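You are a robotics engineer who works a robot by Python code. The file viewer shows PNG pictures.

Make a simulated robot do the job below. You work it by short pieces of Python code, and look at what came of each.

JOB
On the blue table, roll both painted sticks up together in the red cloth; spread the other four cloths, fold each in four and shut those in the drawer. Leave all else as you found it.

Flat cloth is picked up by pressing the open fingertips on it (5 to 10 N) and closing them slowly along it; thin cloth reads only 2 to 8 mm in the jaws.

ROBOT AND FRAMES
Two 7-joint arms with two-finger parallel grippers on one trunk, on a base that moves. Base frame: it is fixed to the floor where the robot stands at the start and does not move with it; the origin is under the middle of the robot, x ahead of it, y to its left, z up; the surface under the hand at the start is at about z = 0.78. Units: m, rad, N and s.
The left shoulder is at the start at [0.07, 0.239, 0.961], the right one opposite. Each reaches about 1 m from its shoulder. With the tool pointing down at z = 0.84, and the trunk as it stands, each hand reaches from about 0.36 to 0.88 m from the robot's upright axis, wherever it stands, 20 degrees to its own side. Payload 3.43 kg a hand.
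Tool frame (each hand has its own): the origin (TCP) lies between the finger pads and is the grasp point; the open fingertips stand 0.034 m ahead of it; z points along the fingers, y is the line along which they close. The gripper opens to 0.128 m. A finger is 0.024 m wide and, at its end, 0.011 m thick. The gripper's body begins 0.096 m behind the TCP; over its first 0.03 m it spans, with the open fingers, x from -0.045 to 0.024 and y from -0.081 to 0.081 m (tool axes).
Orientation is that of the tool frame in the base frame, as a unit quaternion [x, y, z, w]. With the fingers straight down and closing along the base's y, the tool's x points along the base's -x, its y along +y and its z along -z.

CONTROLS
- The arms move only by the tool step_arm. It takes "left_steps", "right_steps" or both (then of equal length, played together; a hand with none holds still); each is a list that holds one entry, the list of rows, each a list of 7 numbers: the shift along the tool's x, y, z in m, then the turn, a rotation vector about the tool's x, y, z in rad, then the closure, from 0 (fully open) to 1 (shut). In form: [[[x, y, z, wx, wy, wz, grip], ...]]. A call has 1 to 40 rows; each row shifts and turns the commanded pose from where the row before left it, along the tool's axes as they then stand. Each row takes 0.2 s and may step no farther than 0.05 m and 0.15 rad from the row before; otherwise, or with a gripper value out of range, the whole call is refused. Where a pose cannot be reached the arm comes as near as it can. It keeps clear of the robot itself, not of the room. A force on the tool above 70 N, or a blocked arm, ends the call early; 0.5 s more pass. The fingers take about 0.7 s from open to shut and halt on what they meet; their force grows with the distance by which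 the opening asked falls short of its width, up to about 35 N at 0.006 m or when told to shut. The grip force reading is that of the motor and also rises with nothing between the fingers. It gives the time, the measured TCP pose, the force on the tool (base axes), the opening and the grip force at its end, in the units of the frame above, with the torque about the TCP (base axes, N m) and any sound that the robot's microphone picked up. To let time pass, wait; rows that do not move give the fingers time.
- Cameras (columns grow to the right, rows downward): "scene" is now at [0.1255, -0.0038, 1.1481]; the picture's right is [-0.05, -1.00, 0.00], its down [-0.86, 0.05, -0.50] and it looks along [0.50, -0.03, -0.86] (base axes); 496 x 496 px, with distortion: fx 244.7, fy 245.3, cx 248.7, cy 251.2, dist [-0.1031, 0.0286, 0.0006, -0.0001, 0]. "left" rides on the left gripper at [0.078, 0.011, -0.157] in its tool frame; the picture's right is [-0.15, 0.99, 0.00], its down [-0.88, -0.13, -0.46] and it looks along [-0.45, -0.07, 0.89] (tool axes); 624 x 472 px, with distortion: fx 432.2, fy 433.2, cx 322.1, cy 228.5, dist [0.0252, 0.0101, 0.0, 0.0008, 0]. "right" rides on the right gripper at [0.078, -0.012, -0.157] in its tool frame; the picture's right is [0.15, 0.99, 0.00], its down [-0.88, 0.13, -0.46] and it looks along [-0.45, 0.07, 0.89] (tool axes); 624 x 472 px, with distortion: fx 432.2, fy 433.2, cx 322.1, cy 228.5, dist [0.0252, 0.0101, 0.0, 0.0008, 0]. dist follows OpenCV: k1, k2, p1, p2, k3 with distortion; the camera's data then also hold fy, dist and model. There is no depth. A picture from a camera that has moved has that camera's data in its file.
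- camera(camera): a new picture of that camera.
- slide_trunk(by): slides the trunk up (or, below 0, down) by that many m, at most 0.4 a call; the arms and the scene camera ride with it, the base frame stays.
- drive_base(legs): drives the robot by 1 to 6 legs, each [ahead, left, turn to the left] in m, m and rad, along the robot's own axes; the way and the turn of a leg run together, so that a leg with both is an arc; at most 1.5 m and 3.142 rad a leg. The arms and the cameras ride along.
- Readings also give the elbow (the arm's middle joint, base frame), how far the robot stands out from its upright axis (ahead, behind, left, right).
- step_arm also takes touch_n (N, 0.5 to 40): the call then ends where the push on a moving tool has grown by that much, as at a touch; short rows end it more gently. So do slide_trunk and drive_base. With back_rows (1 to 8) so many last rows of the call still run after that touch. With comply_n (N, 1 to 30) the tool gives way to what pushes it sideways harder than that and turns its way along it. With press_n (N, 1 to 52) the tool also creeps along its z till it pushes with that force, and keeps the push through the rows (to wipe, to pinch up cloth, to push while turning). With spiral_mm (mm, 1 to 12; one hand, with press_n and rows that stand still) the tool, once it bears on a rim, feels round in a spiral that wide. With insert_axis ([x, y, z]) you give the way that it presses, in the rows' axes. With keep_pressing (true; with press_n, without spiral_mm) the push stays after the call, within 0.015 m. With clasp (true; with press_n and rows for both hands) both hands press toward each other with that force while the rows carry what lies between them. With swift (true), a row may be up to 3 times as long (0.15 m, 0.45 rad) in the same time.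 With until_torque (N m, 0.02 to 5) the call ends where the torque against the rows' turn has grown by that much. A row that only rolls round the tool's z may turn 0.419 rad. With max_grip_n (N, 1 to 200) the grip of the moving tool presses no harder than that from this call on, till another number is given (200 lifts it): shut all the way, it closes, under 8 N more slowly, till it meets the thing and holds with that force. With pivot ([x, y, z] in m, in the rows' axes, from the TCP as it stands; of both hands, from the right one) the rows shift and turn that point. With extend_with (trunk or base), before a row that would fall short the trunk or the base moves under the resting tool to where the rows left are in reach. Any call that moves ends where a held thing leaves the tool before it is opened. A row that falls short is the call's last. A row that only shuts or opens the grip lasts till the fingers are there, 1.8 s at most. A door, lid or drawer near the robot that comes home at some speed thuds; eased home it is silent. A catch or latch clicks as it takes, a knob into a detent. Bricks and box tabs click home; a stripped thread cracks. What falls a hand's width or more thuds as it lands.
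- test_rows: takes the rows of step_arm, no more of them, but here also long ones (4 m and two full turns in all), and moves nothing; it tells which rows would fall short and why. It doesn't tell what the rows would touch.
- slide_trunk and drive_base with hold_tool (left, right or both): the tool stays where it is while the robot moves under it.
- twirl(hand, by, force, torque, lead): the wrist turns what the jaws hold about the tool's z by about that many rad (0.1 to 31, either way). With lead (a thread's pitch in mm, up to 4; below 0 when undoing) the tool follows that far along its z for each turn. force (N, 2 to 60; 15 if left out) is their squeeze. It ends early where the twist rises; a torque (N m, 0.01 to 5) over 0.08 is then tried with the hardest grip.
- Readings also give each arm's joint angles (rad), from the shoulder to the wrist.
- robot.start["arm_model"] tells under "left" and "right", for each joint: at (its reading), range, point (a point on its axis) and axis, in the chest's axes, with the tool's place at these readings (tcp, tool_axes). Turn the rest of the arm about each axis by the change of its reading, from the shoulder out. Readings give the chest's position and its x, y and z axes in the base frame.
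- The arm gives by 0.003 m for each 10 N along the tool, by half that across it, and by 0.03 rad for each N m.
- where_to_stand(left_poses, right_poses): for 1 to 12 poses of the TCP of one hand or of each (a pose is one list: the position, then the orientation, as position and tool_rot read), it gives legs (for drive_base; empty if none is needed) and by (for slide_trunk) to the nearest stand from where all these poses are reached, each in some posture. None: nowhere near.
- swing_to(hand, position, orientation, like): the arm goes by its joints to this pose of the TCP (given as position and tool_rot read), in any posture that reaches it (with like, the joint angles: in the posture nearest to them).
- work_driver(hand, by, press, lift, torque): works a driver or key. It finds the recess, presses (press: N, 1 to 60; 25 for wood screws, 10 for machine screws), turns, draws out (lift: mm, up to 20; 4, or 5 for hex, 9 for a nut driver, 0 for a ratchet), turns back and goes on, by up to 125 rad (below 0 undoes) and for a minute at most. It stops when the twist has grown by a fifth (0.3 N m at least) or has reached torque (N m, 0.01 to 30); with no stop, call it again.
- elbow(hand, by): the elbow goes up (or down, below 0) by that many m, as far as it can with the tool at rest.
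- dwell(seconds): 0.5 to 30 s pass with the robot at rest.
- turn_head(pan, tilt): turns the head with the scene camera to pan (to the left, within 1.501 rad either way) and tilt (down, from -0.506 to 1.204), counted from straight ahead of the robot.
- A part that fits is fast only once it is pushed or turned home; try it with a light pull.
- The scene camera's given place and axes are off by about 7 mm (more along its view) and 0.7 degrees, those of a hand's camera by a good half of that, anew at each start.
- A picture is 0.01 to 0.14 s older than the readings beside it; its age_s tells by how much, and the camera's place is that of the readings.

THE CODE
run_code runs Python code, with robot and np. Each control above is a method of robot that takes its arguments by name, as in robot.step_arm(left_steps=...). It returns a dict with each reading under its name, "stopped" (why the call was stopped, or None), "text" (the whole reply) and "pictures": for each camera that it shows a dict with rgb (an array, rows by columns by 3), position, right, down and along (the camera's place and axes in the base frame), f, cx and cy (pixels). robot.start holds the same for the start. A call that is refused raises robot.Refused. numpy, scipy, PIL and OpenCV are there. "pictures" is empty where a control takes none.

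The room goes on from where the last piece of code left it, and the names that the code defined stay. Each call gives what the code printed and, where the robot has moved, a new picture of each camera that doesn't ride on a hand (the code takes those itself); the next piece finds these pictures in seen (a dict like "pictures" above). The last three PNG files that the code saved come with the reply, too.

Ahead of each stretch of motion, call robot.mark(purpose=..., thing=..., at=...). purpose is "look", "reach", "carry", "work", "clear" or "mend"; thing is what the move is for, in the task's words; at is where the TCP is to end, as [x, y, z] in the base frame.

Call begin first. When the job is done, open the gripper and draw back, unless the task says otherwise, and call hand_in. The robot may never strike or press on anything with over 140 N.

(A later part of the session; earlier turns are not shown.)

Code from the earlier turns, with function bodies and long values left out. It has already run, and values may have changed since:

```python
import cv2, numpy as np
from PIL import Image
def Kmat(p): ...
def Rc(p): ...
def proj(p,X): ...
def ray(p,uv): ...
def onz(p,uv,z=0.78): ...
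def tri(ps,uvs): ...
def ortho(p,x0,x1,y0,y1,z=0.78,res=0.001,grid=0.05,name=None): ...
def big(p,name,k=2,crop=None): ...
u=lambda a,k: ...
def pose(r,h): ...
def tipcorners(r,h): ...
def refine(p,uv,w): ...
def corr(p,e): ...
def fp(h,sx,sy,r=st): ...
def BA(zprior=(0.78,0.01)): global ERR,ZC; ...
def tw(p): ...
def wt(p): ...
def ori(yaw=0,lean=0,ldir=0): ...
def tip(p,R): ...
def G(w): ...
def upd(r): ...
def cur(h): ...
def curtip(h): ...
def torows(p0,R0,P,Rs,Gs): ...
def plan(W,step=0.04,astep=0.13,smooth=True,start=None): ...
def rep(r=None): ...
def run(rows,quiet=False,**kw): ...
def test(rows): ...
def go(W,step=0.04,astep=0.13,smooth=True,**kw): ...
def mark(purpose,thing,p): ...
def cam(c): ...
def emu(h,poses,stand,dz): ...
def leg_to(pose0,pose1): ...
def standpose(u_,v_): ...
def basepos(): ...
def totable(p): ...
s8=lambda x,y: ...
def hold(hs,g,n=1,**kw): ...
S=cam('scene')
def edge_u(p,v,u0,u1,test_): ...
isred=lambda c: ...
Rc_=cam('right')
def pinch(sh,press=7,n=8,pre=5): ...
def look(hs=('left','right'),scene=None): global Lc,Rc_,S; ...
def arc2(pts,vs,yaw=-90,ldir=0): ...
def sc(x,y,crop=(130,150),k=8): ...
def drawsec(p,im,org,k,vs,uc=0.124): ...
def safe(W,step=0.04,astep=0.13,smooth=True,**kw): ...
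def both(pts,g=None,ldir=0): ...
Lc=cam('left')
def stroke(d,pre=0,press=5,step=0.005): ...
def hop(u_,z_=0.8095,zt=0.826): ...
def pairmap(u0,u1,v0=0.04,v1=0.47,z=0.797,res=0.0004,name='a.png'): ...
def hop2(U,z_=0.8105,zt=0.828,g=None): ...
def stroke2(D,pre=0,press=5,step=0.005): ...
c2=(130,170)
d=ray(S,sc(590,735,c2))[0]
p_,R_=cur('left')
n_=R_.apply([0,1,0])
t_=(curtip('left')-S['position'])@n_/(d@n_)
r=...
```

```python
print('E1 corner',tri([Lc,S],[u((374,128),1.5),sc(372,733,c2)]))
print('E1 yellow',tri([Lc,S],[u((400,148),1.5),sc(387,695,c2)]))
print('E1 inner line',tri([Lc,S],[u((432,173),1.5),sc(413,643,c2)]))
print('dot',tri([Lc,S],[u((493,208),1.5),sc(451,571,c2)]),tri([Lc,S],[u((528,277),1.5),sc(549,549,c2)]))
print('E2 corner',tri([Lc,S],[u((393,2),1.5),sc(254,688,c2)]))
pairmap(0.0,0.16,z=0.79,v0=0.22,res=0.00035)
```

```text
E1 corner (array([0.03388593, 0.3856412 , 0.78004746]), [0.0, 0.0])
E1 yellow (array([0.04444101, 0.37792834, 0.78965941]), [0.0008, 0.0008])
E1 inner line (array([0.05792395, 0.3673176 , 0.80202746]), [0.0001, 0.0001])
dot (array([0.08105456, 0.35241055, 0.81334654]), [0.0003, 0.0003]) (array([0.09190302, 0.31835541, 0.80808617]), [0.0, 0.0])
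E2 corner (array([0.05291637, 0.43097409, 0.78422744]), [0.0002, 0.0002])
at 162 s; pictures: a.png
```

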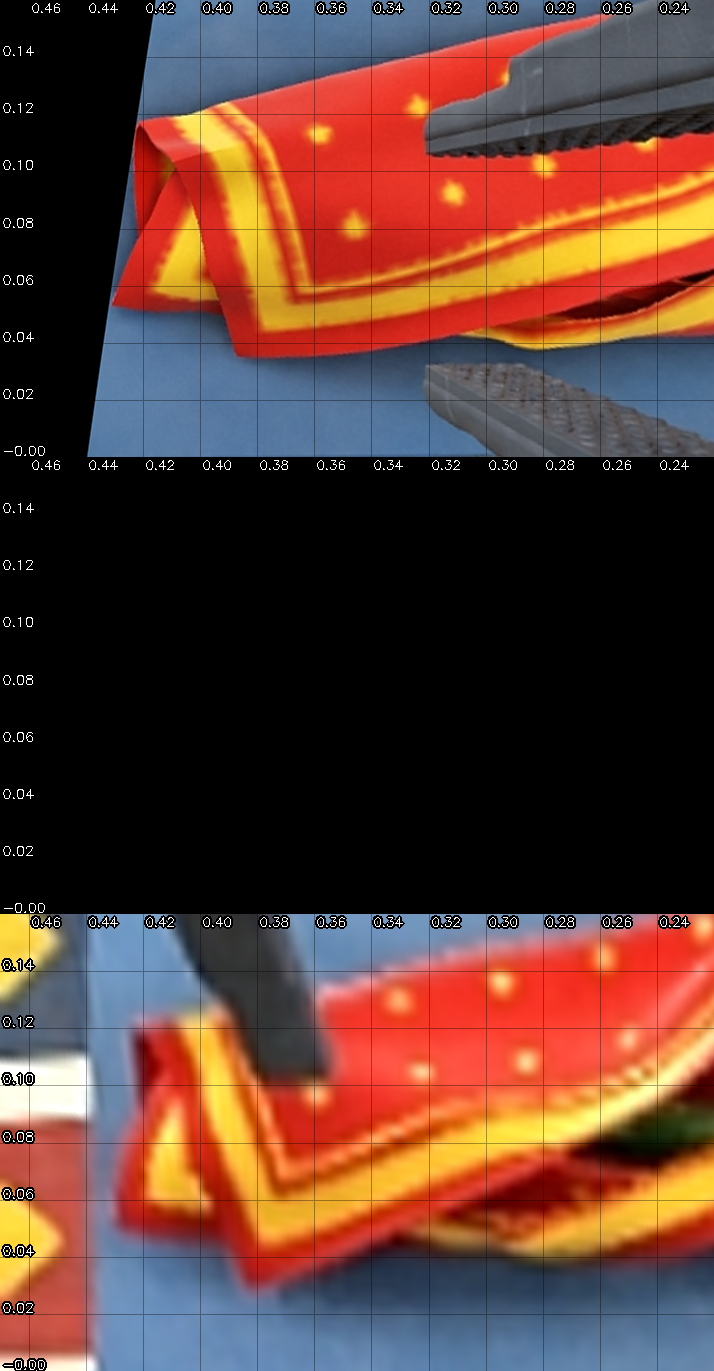

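```python
def curve3(pa,A,pb,B):
    B=np.array(B,float);t=np.linspace(0,len(B)-1,120);Bd=np.c_[np.interp(t,np.arange(len(B)),B[:,0]),np.interp(t,np.arange(len(B)),B[:,1])]
    for a in A:
        res=[tri([pa,pb],[a,b]) for b in Bd];i=int(np.argmin([r_[1][0] for r_ in res]));print(res[i][0].round(3),res[i][1][0],'t=%.1f'%t[i])
Sh=[sc(x,y,c2) for x,y in[(372,733),(480,693),(600,640),(700,595),(760,568),(810,535),(890,440),(960,345),(1060,232)]]
curve3(Lc,[u(q,1.5) for q in[(395,225),(430,305),(455,360),(480,410),(520,480),(553,514)]],S,Sh)
curve3(Rc_,[u((x-936,y),1.5) for x,y in[(1246,2),(1285,55),(1320,110),(1385,225)]],S,Sh)
big(Lc,'a.png',4,(220,130,470,360))
```

```text
[0.037 0.347 0.797] 0.0003 t=0.9
[0.047 0.311 0.807] 0.0004 t=1.7
[0.054 0.285 0.813] 0.0003 t=2.4
[0.062 0.26  0.819] 0.0 t=3.0
[0.076 0.225 0.828] 0.0001 t=4.8
[0.089 0.209 0.835] 0.0005 t=5.4
[0.117 0.177 0.859] 0.0004 t=6.5
[0.129 0.166 0.865] 0.0005 t=6.9
[0.14  0.154 0.871] 0.0005 t=7.3
[0.162 0.129 0.885] 0.0004 t=7.9
at 162 s; pictures: a.png
```

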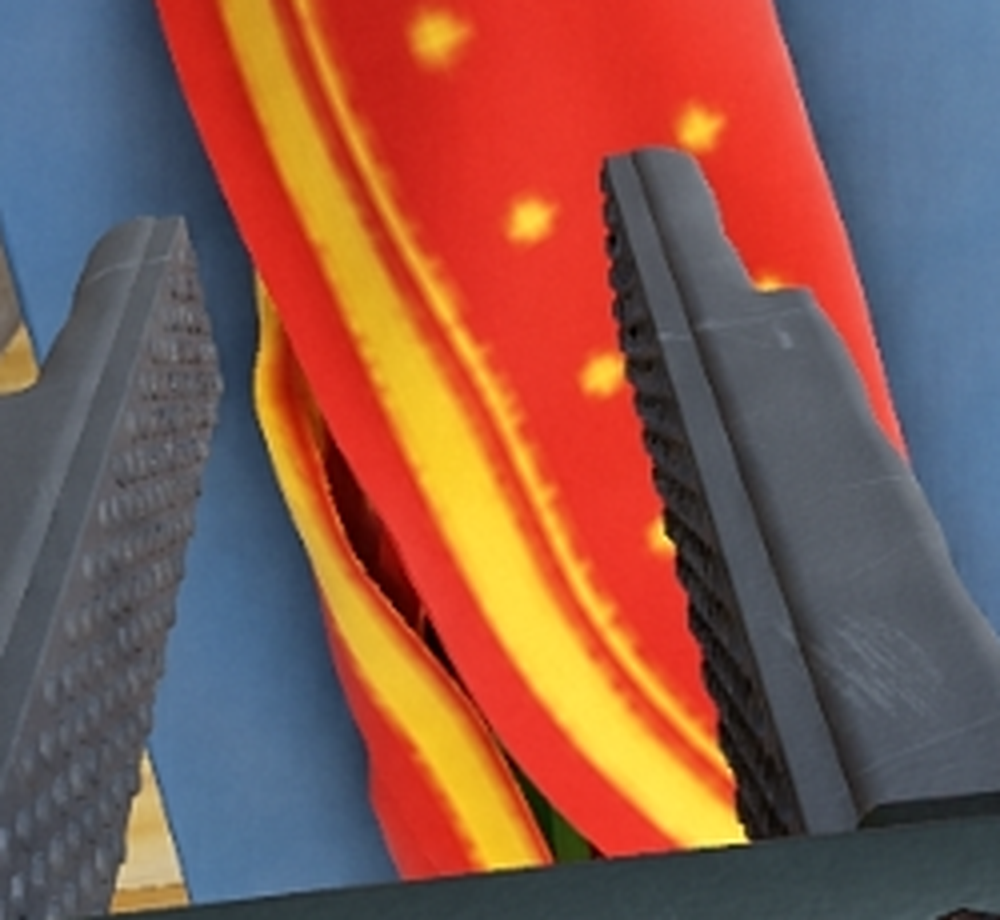

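```python
def close_slow(hs,ws):
    return run({h:[[0,0,0.0001*(-1)**i,0,0,0,G(w)] for i,w in enumerate(ws)]+[[0,0,0,0,0,0,1.0]] for h in hs},quiet=True)
mark('mend','red cloth',[0.057,0.342,0.8005])
r=safe({'left':[([0.032,0.342,0.835],ori(-90,34,180),G(0.04)),([0.030,0.342,0.802],ori(-90,36,180),None),([0.04,0.342,0.8005],None,None),([0.058,0.342,0.8005],None,None)]},step=[0.025,0.012,0.007,0.007])
look();Image.open('h.png').save('a.png')
r=close_slow(['left'],(0.032,0.024,0.016,0.008,0));rep(r);look()
```

```text
l tip [0.0581 0.3419 0.8004] z [ 0.59 -0.   -0.81] y [0.81 0.   0.59] F [-0.5  0.4  1. ] open 0.0393 gf 0.0
r tip [0.1751 0.1048 0.8716] z [-0.  0. -1.] y [ 1.  0. -0.] F [-0.2 -0.4  0.1] open 0.0023 gf 27.9
t=165.4
l tip [0.0582 0.3421 0.8005] z [ 0.59 -0.   -0.81] y [0.81 0.01 0.59] F [-0.5  0.2  1.3] open 0.0023 gf 18.3
r tip [0.1751 0.1048 0.8716] z [-0.  0. -1.] y [ 1.  0. -0.] F [-0.5 -0.2  0. ] open 0.0023 gf 28.1
at 173 s; pictures: scene, a.png, h.png
```

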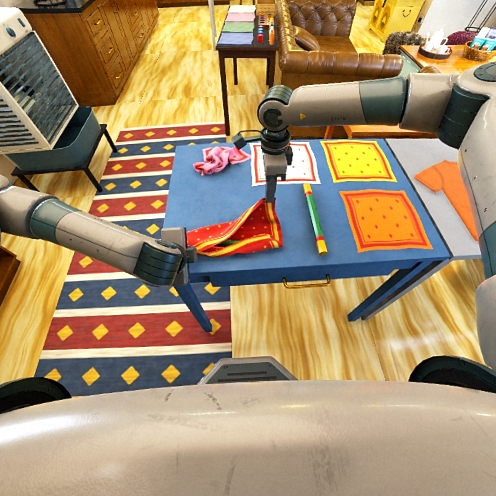

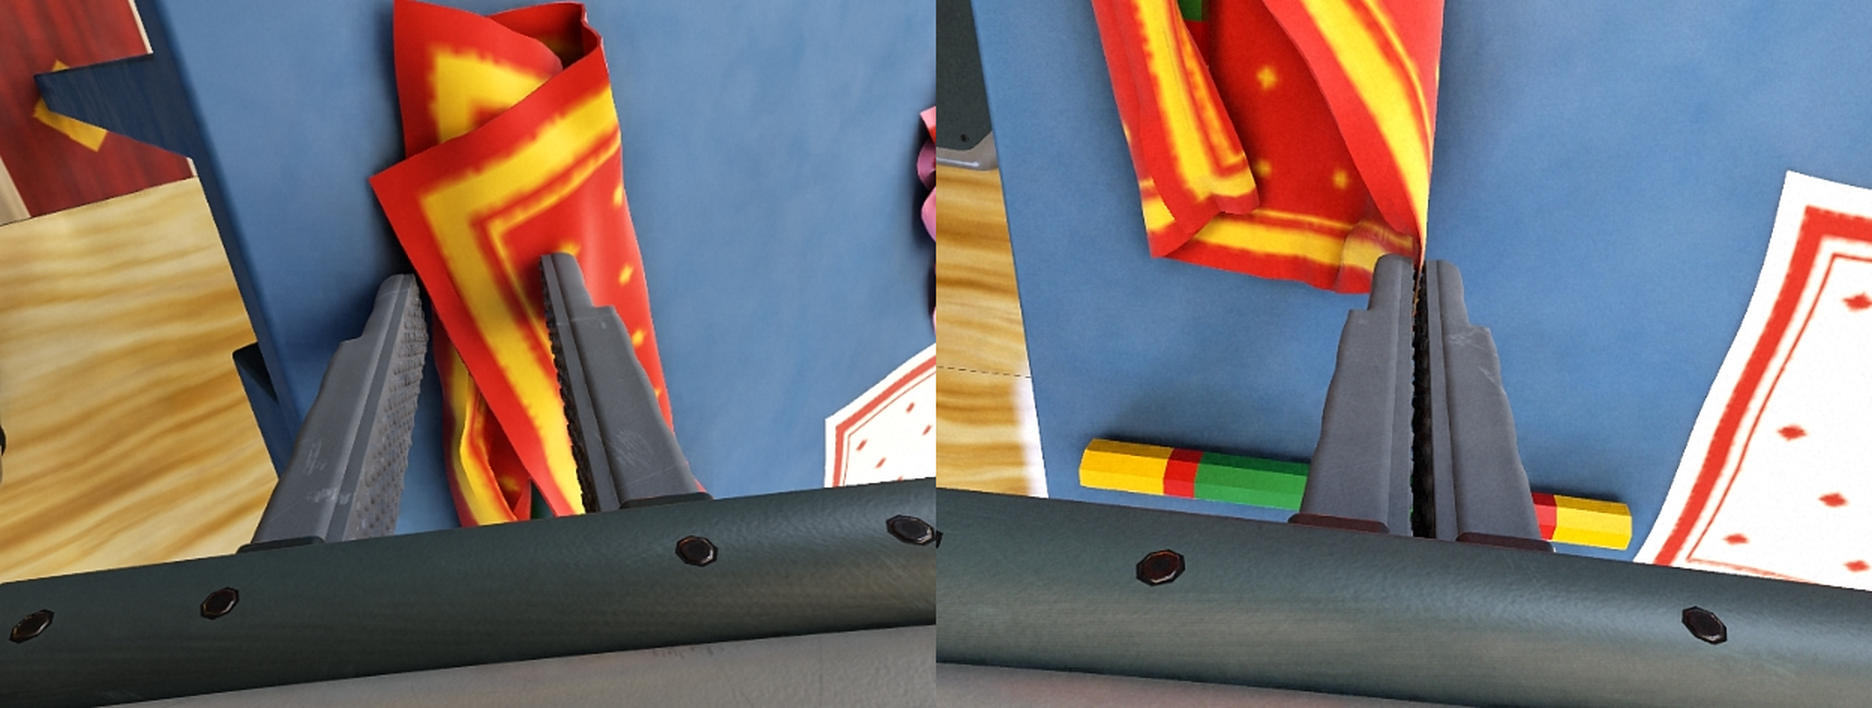

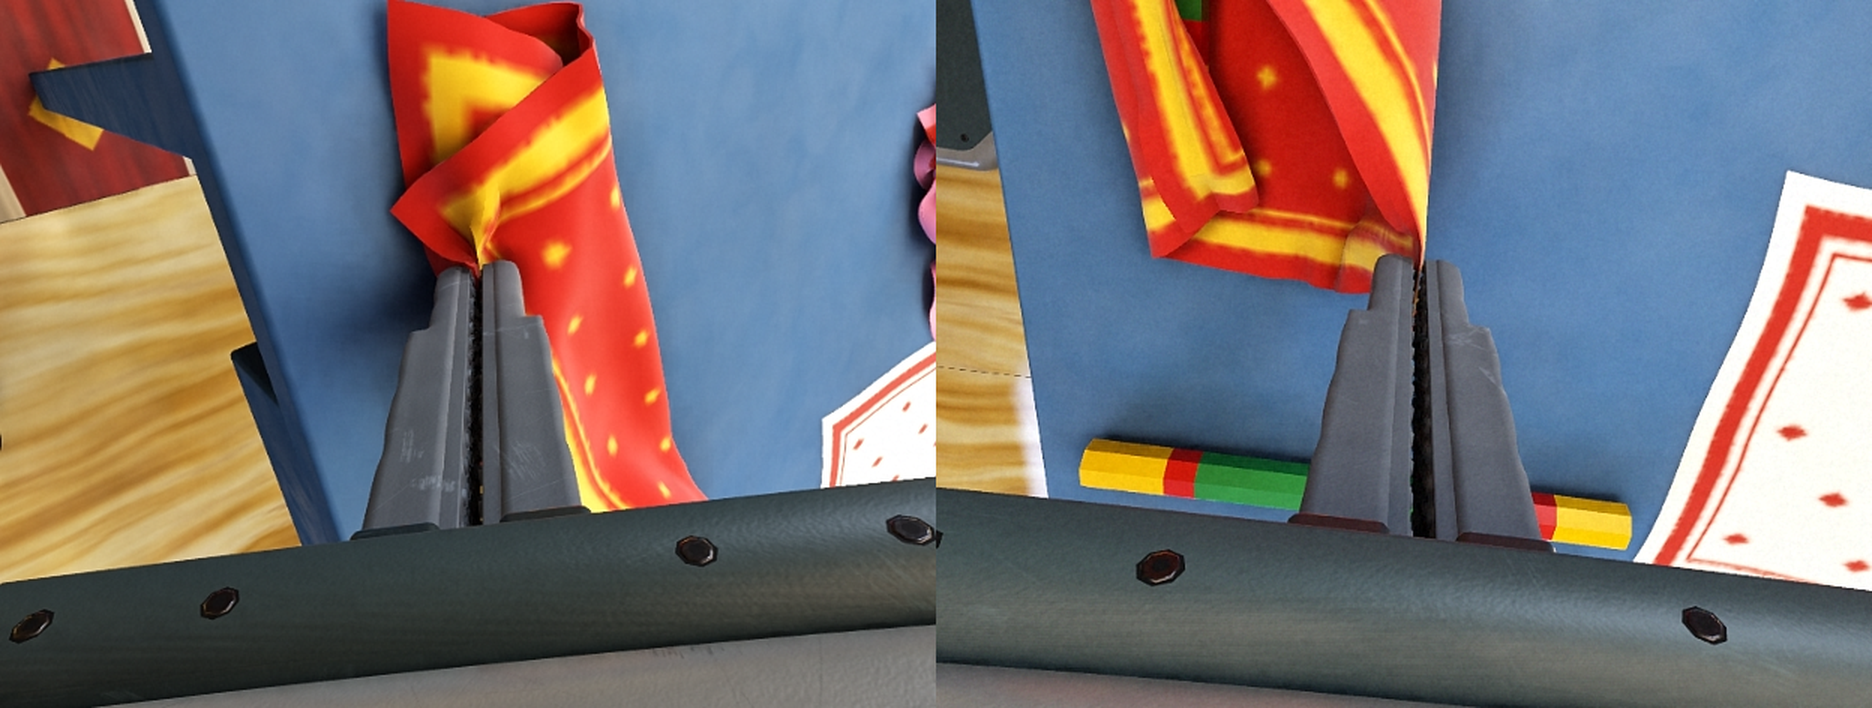

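```python
mark('mend','red cloth',[0.2,0.095,0.86])
r=safe({'left':[([0.07,0.35,0.845],ori(-90,25,180),None),([0.125,0.368,0.875],ori(-90,10,180),None),([0.195,0.383,0.86],ori(-90),None)],
        'right':[([0.175,0.103,0.872],None,None),([0.18,0.099,0.87],None,None),([0.197,0.096,0.86],None,None)]},step=0.014,astep=0.1);look(scene=(130,150,330,290,8))
```

```text
l tip [0.1954 0.382  0.8601] z [ 0.    0.01 -1.  ] y [ 1. -0.  0.] F [-0.5 -0.2  0.4] open 0.0023 gf 17.7
r tip [0.1973 0.0957 0.8597] z [-0.  0. -1.] y [ 1.  0. -0.] F [ 0.2  0.8 -0.1] open 0.0023 gf 28.0
t=176.3
at 176 s; pictures: scene, h.png, s.png
```

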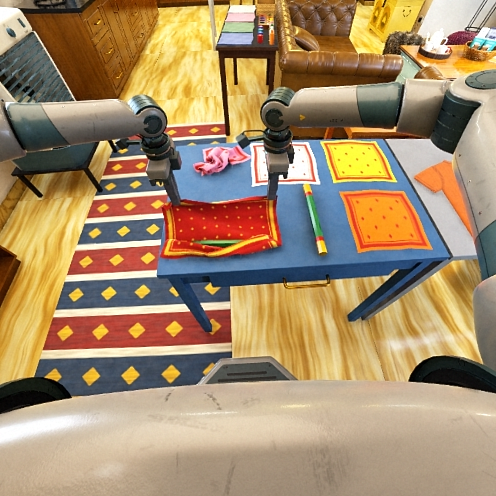

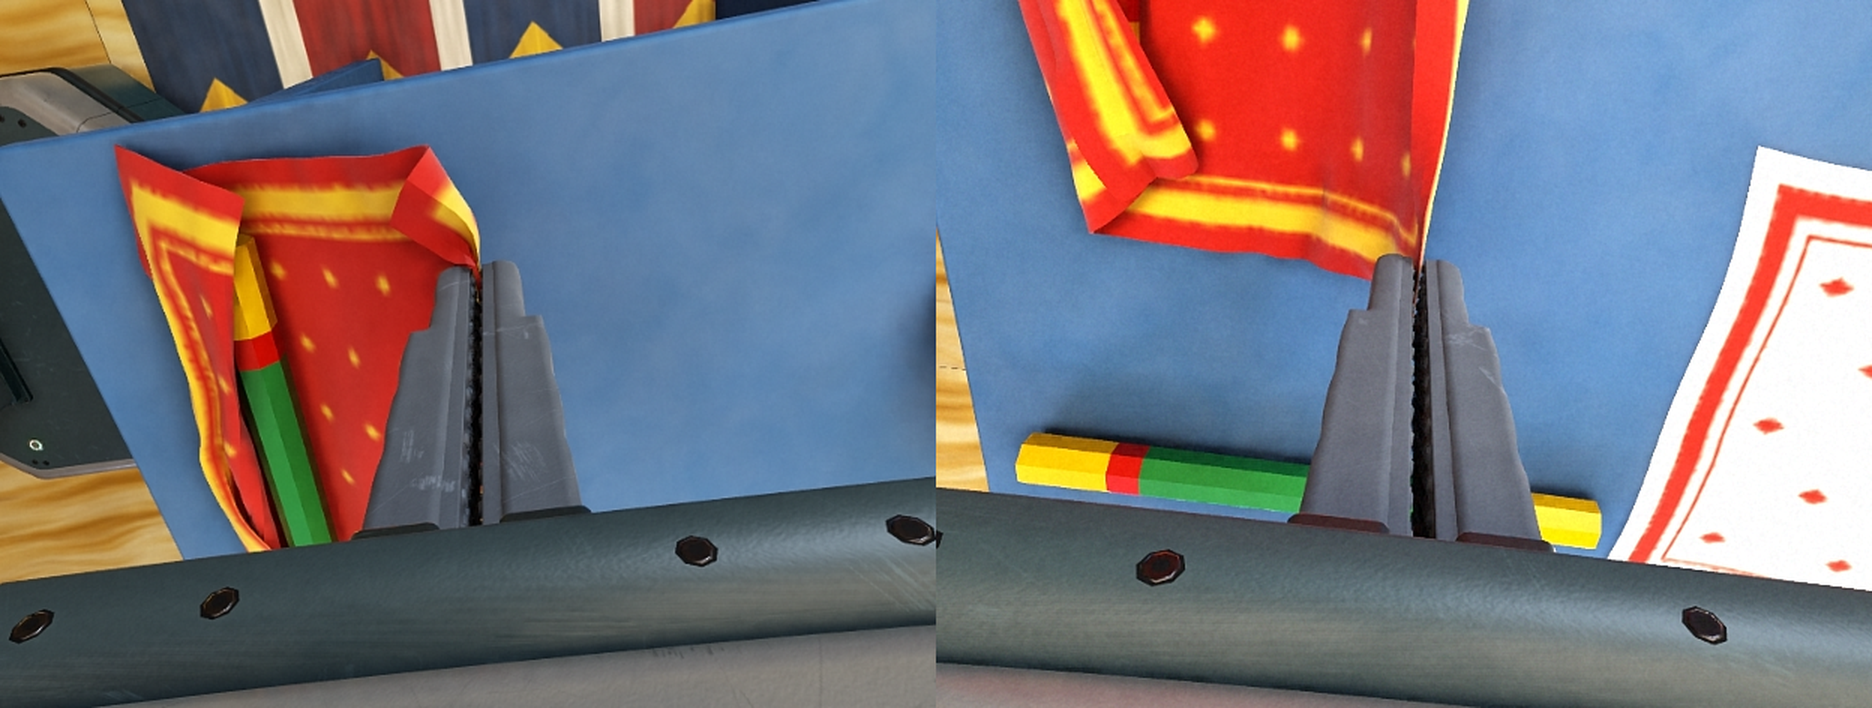

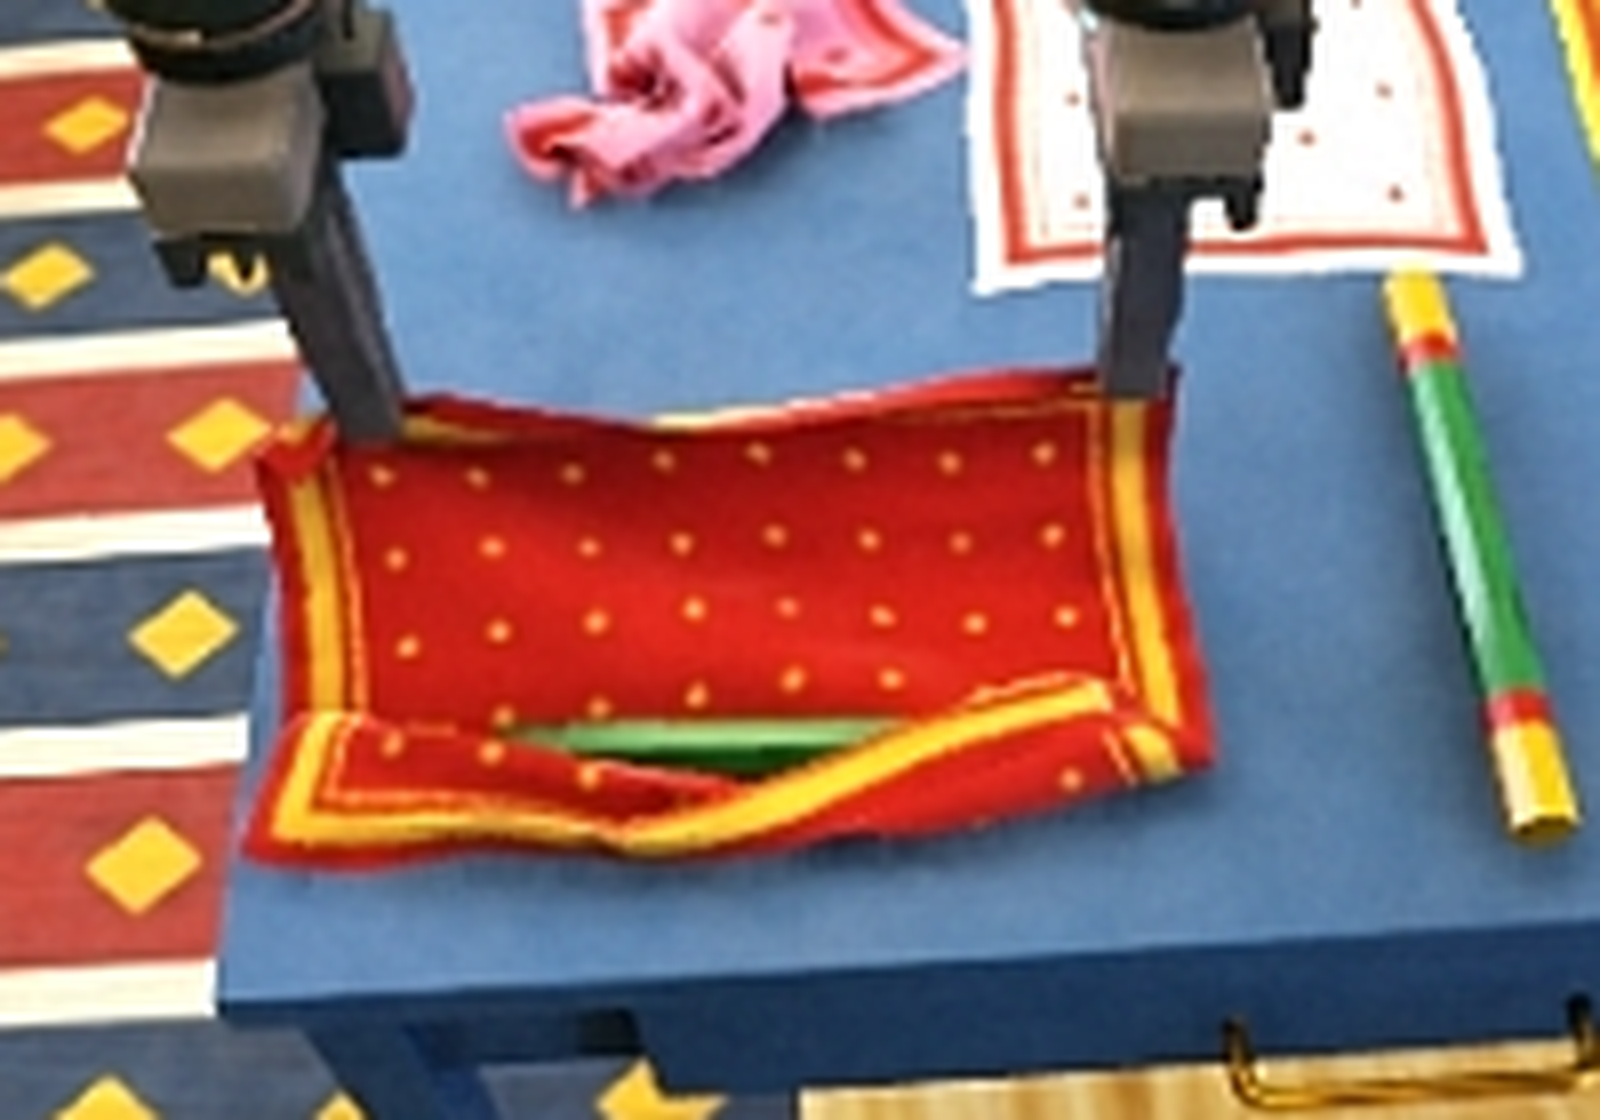

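```python
VS={'left':0.382,'right':0.096};DU={'left':0.0,'right':0.002}
mark('mend','red cloth',[0.288,0.096,0.795])
r=safe(both([(0.225,0.825,3),(0.255,0.805,6),(0.288,0.794,8)]),step=0.012)
W={h:[([0.284+DU[h],VS[h],0.794],None,G(0.024)),([0.292+DU[h],VS[h],0.79],ori(-90,3,0),None),([0.322,VS[h],0.79],ori(-90,0,0),None),([0.32,VS[h],0.83],None,None),([0.14,VS[h]+(0.0 if h=='left' else 0.02),0.90],None,G(0.036))] for h in VS}
r=safe(W,step=[0.002,0.005,0.01,0.018,0.035]);look(scene=(130,150,330,290,8))
```

```text
l tip [0.2882 0.3825 0.7933] z [-0.14 -0.   -0.99] y [ 0.99 -0.   -0.14] F [-0.3 -0.7  0.4] open 0.0023 gf 18.1
r tip [0.2902 0.0965 0.7937] z [-0.14 -0.   -0.99] y [ 0.99 -0.   -0.14] F [0.4 1.1 0.3] open 0.0023 gf 27.8
t=179.2
l tip [0.1401 0.3816 0.9014] z [-0. -0. -1.] y [ 1.  0. -0.] F [ 0.5  0.1 -0.1] open 0.0345 gf 0.1
r tip [0.1392 0.1149 0.8999] z [ 0. -0. -1.] y [ 1. -0.  0.] F [ 0.7 -0.2  0.2] open 0.0359 gf 0.0
t=183.7
at 184 s; pictures: scene, h.png, s.png
```

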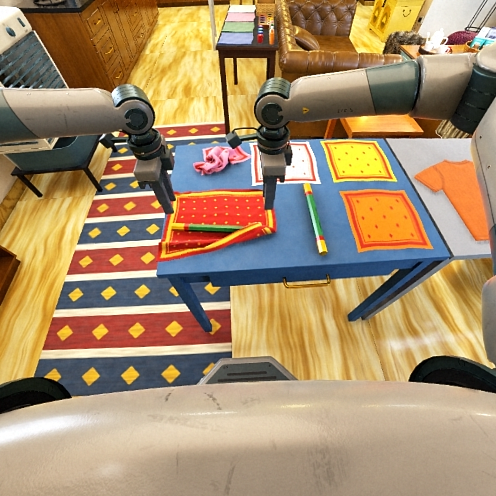

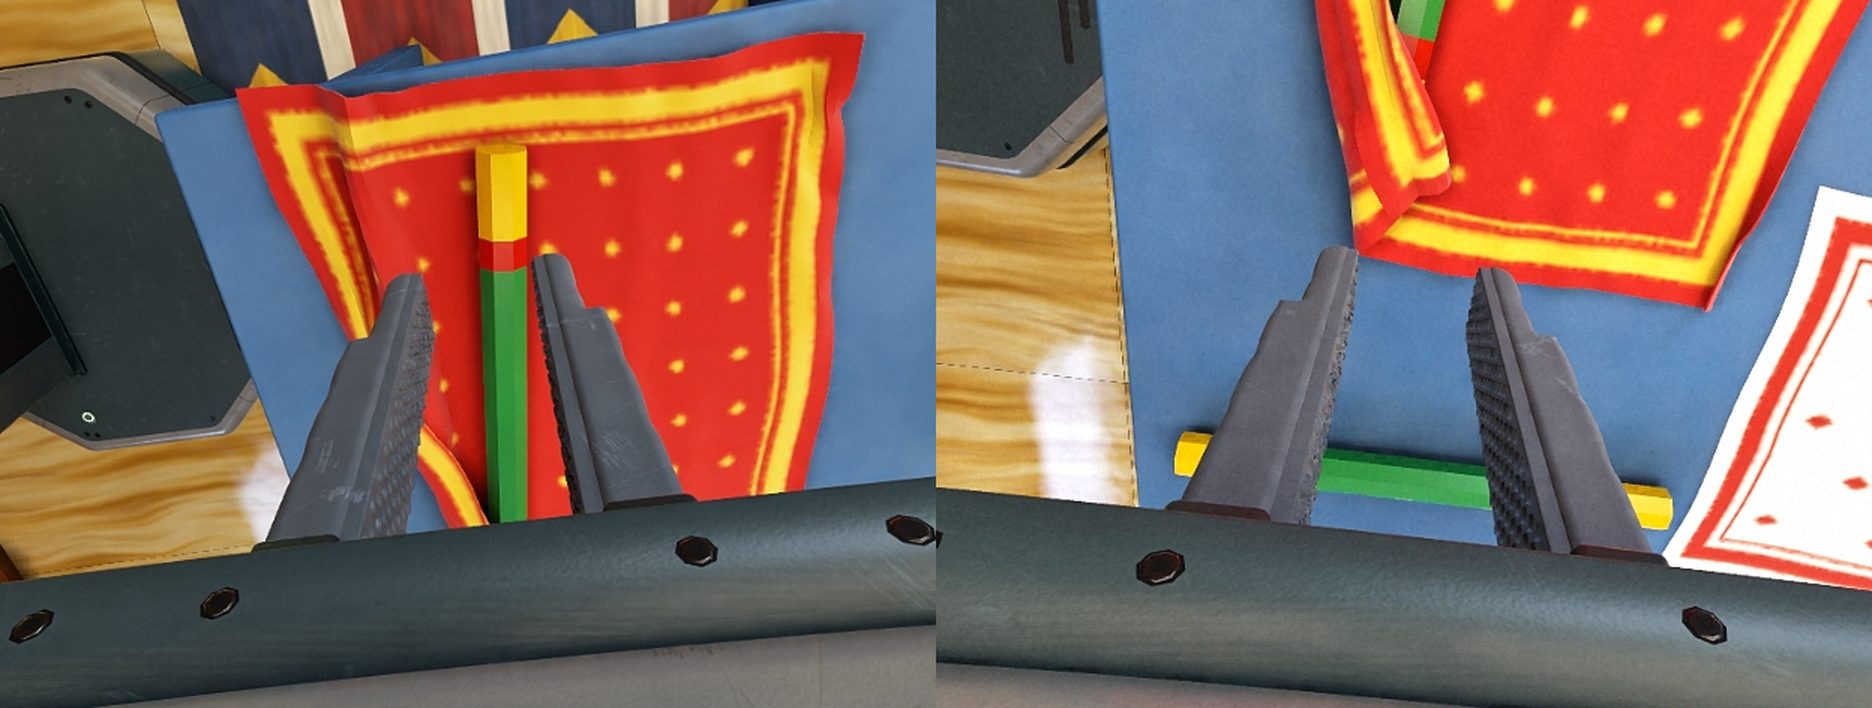

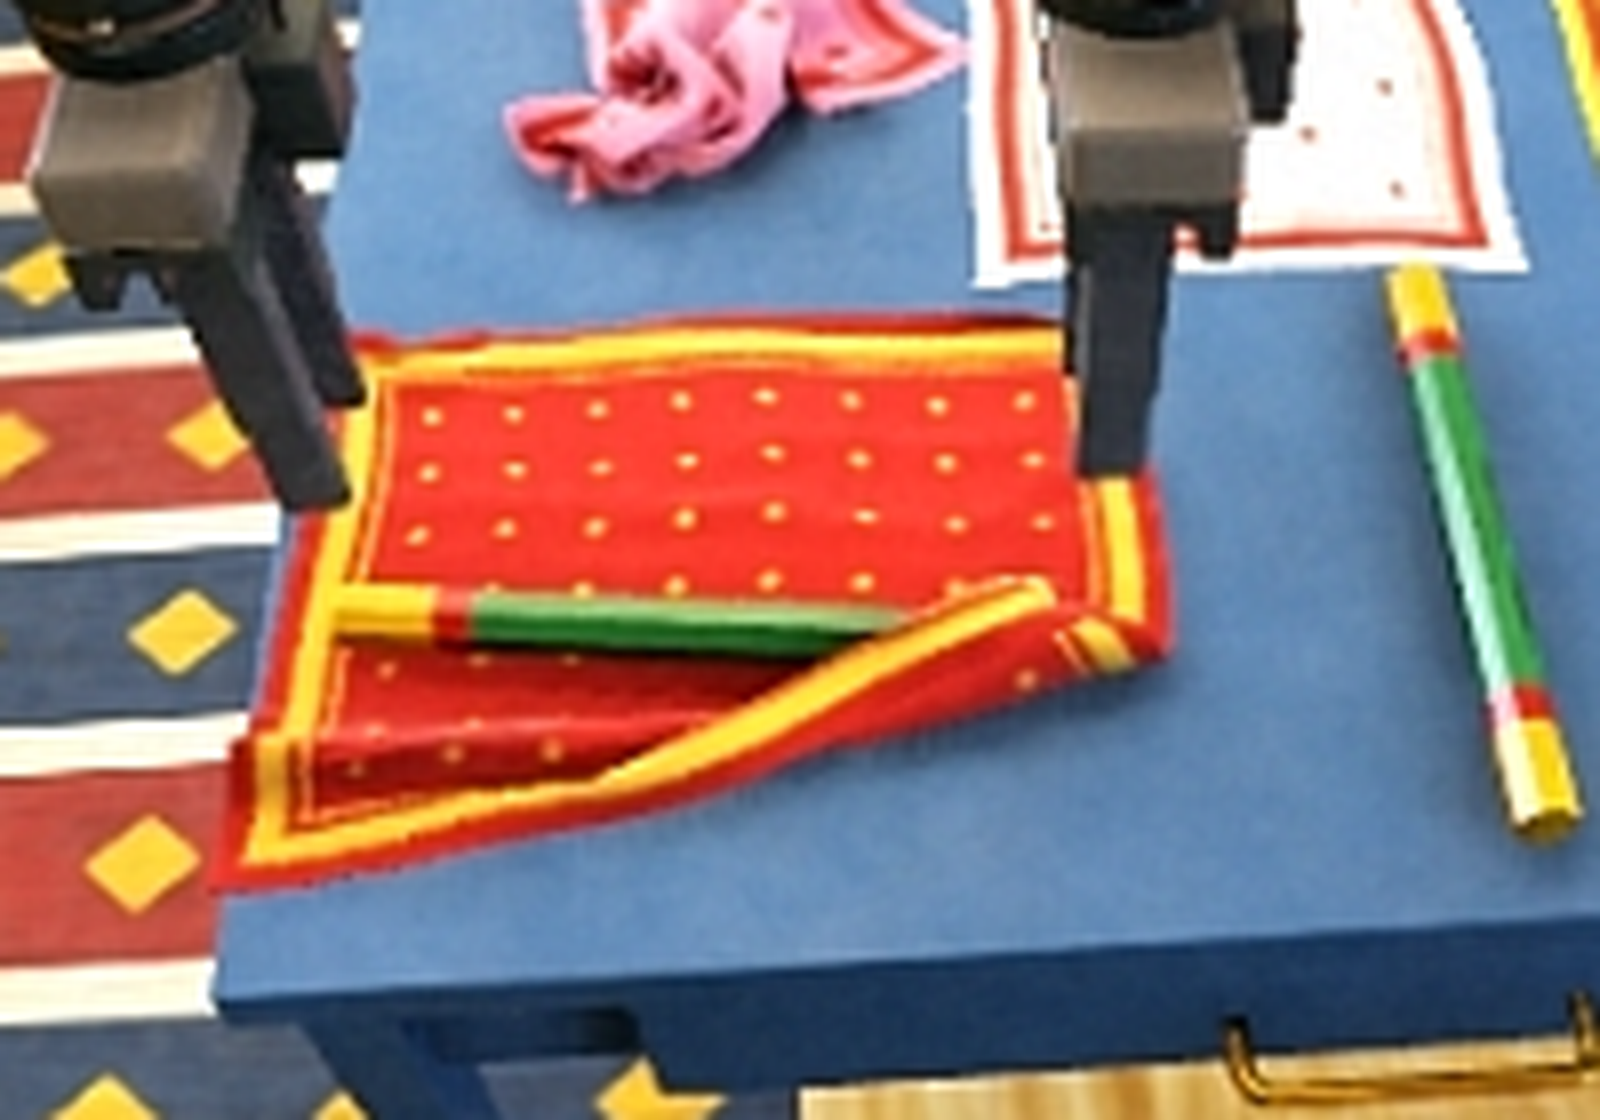

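```python
pairmap(0.0,0.2,z=0.80,v0=0.04,v1=0.48,res=0.00042)
c1=(130,150)
a=cv2.resize(Rc_['rgb'][0:210,230:420],None,fx=5,fy=5,interpolation=cv2.INTER_CUBIC);b=cv2.resize(S['rgb'][205:255,225:285],None,fx=16,fy=21,interpolation=cv2.INTER_CUBIC)
Image.fromarray(np.hstack([a,cv2.resize(S['rgb'][200:260,230:285],(962,1050),interpolation=cv2.INTER_CUBIC)])).save('b.png')
print(tri([Rc_,S],[u((1356-936,190),1.5),sc(1060,640)]),tri([Rc_,S],[u((1357-936,255),1.5),sc(1172,655)]),tri([Rc_,S],[u((1448-936,165),1.5),sc(1050,585)]))
```

```text
(array([0.11065315, 0.12464056, 0.81141538]), [0.004, 0.004]) (array([0.11376566, 0.08444962, 0.79190248]), [0.0002, 0.0002]) (array([0.15030379, 0.13017267, 0.79061915]), [0.002, 0.002])
at 184 s; pictures: a.png, b.png
```

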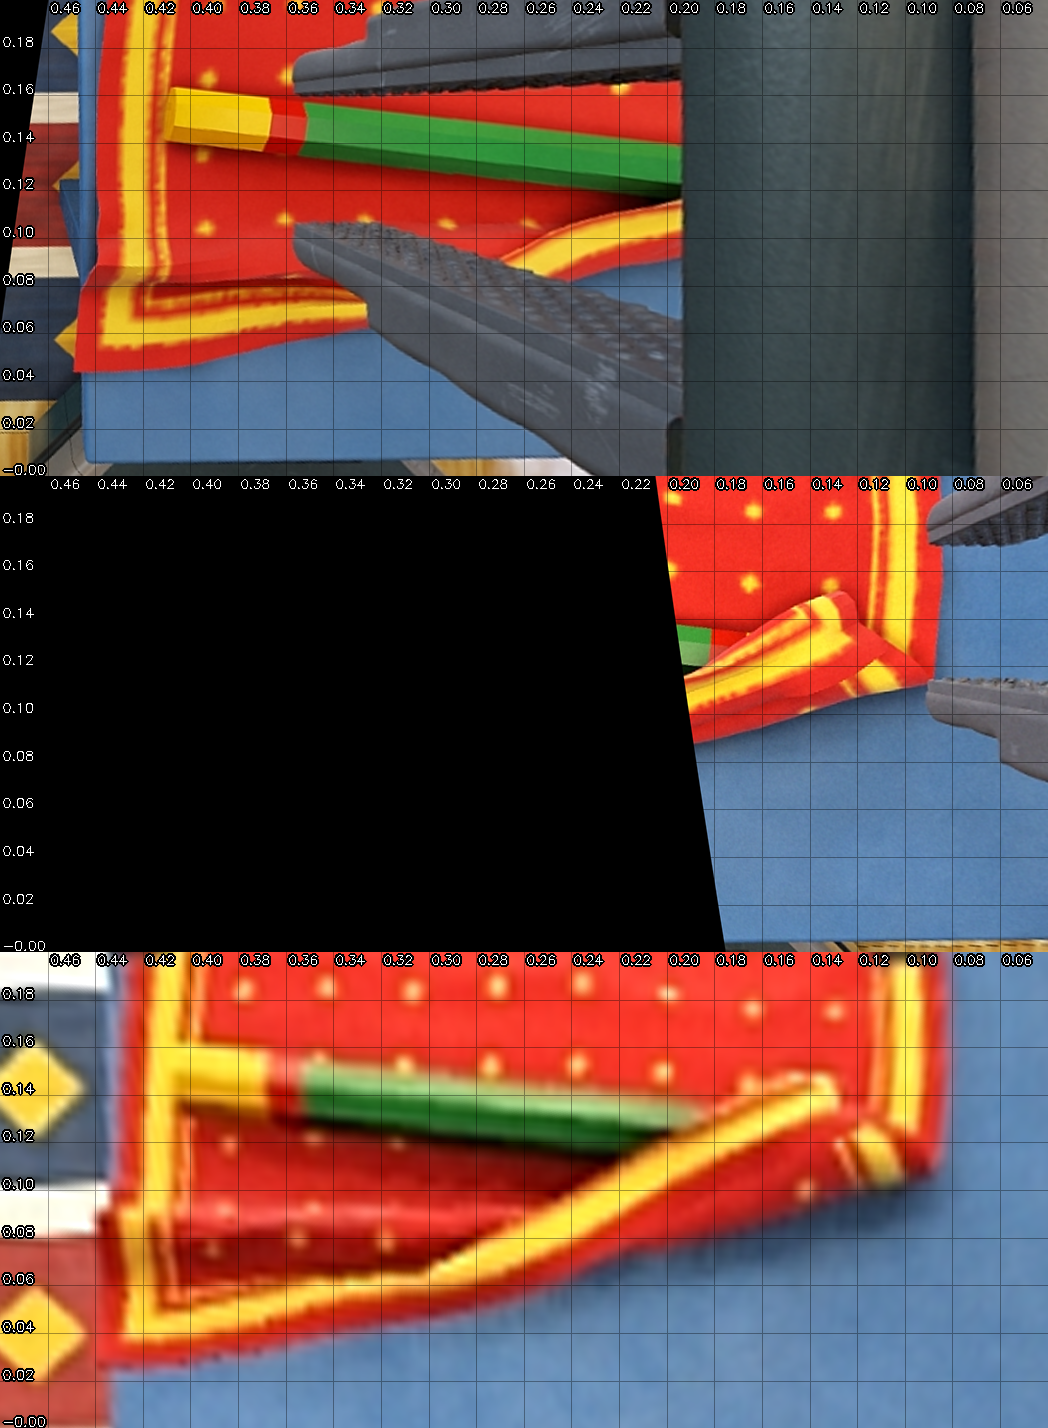

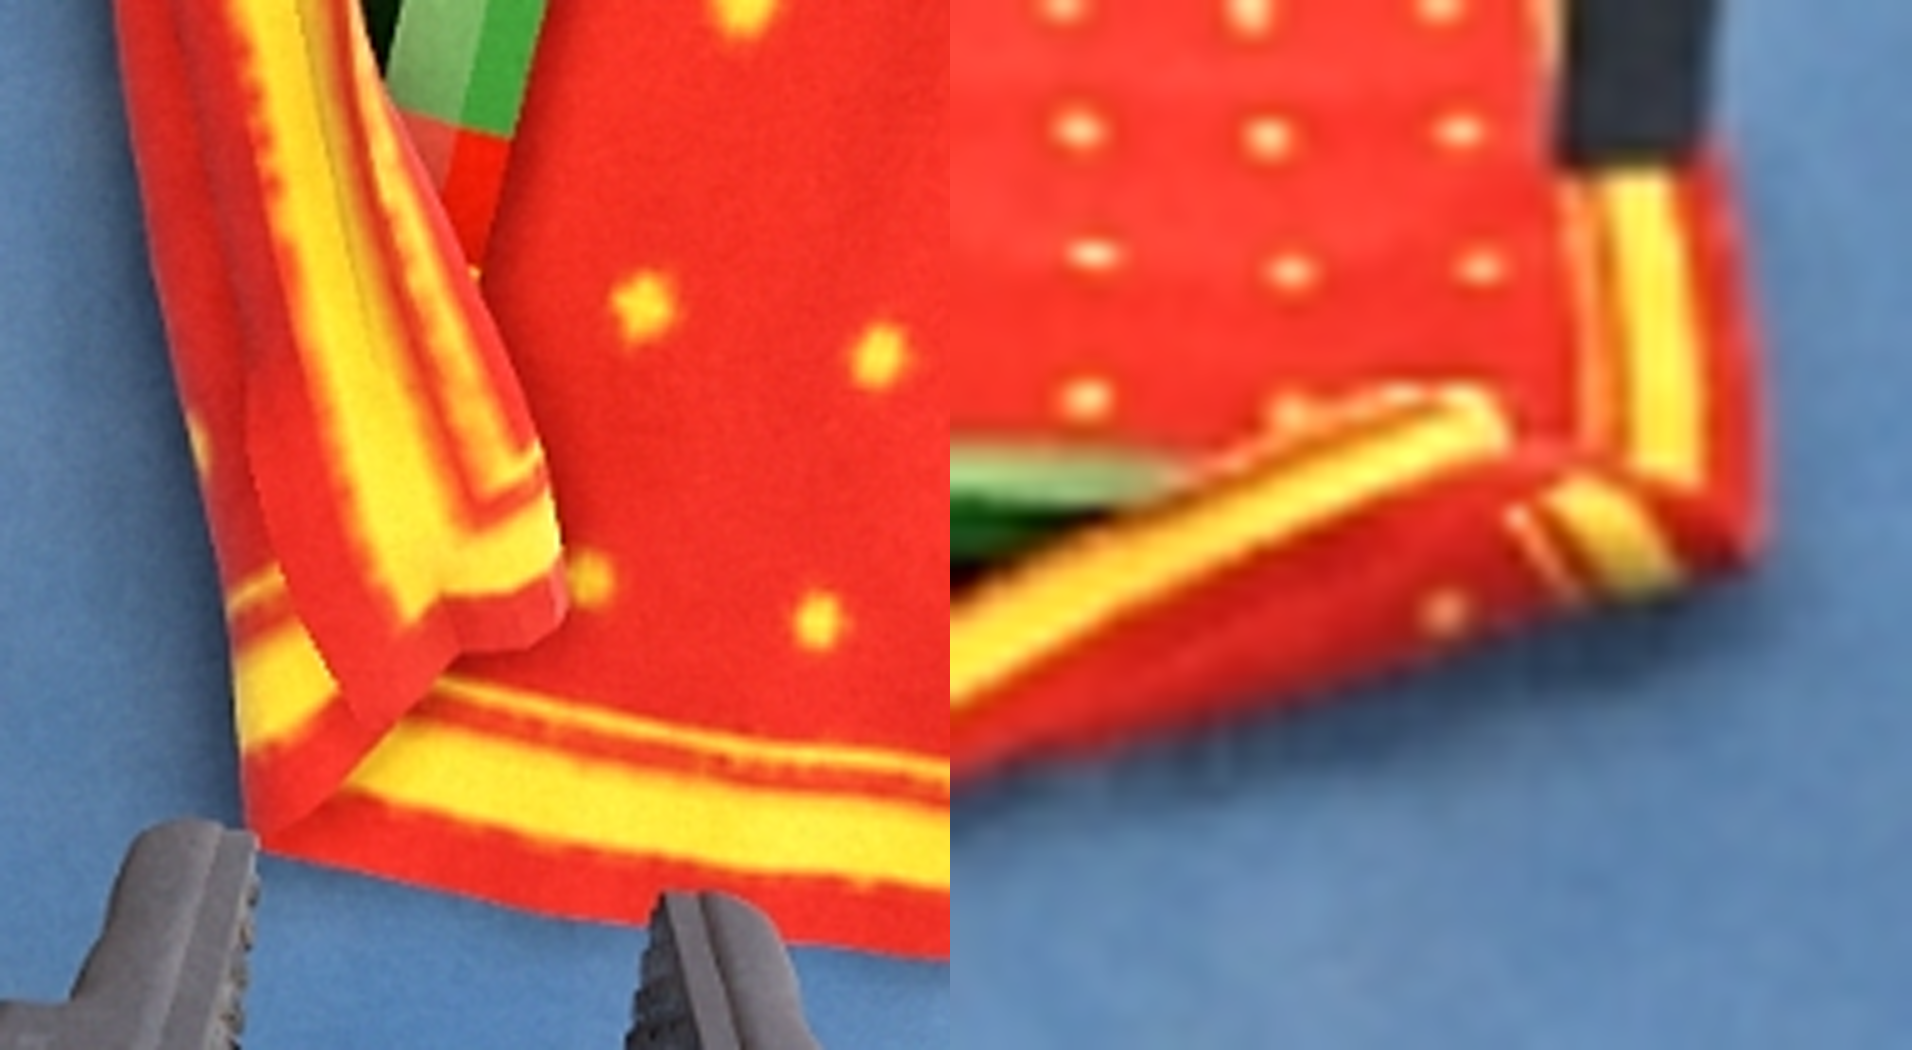

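```python
mark('mend','painted stick',[0.1375,0.27,0.787])
W={'left':[([0.10,0.46,0.915],None,None),([0.07,0.48,0.915],None,None),([0.06,0.48,0.915],None,None)],
   'right':[([0.138,0.20,0.87],ori(-93),None),([0.1378,0.27,0.835],ori(-96.2),None),([0.1378,0.27,0.7872],None,None)]}
r=safe(W,step=[0.03,0.025,0.013])
r=hold(['right'],1.0,quiet=True);rep(r)
if 0.02<r['right_opening']<0.03:
    r=safe({'right':[([0.132,0.27,0.822],None,None),([0.10,0.27,0.842],None,None),([0.06,0.27,0.84],None,None),([0.022,0.27,0.822],None,None),([0.005,0.27,0.822],None,None)]},step=0.013)
look(scene=(130,150,330,290,8))
```

```text
l tip [0.0601 0.4805 0.9159] z [-0. -0. -1.] y [ 1. -0. -0.] F [0.5 0.3 0.3] open 0.0345 gf 0.1
r tip [0.1375 0.2702 0.7881] z [-0.01  0.   -1.  ] y [ 0.99 -0.11 -0.01] F [-0.2 -0.3  0. ] open 0.0359 gf 0.1
t=186.6
l tip [0.0601 0.4805 0.9159] z [-0. -0. -1.] y [ 1. -0. -0.] F [0.1 0.2 0.1] open 0.0345 gf 0.1
r tip [0.1375 0.2703 0.788 ] z [-0.01  0.   -1.  ] y [ 0.99 -0.11 -0.01] F [-0.4 -0.1  0.1] open 0.023 gf 34.7
l tip [0.0601 0.4806 0.916 ] z [-0. -0. -1.] y [ 1. -0. -0.] F [0.3 0.4 0. ] open 0.0345 gf 0.0
r tip [0.0051 0.2697 0.8217] z [-0.  0. -1.] y [ 0.99 -0.11 -0.  ] F [ 0.8 -0.1 -0.7] open 0.023 gf 35.0
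t=190.9
at 191 s; pictures: scene, h.png, s.png
```

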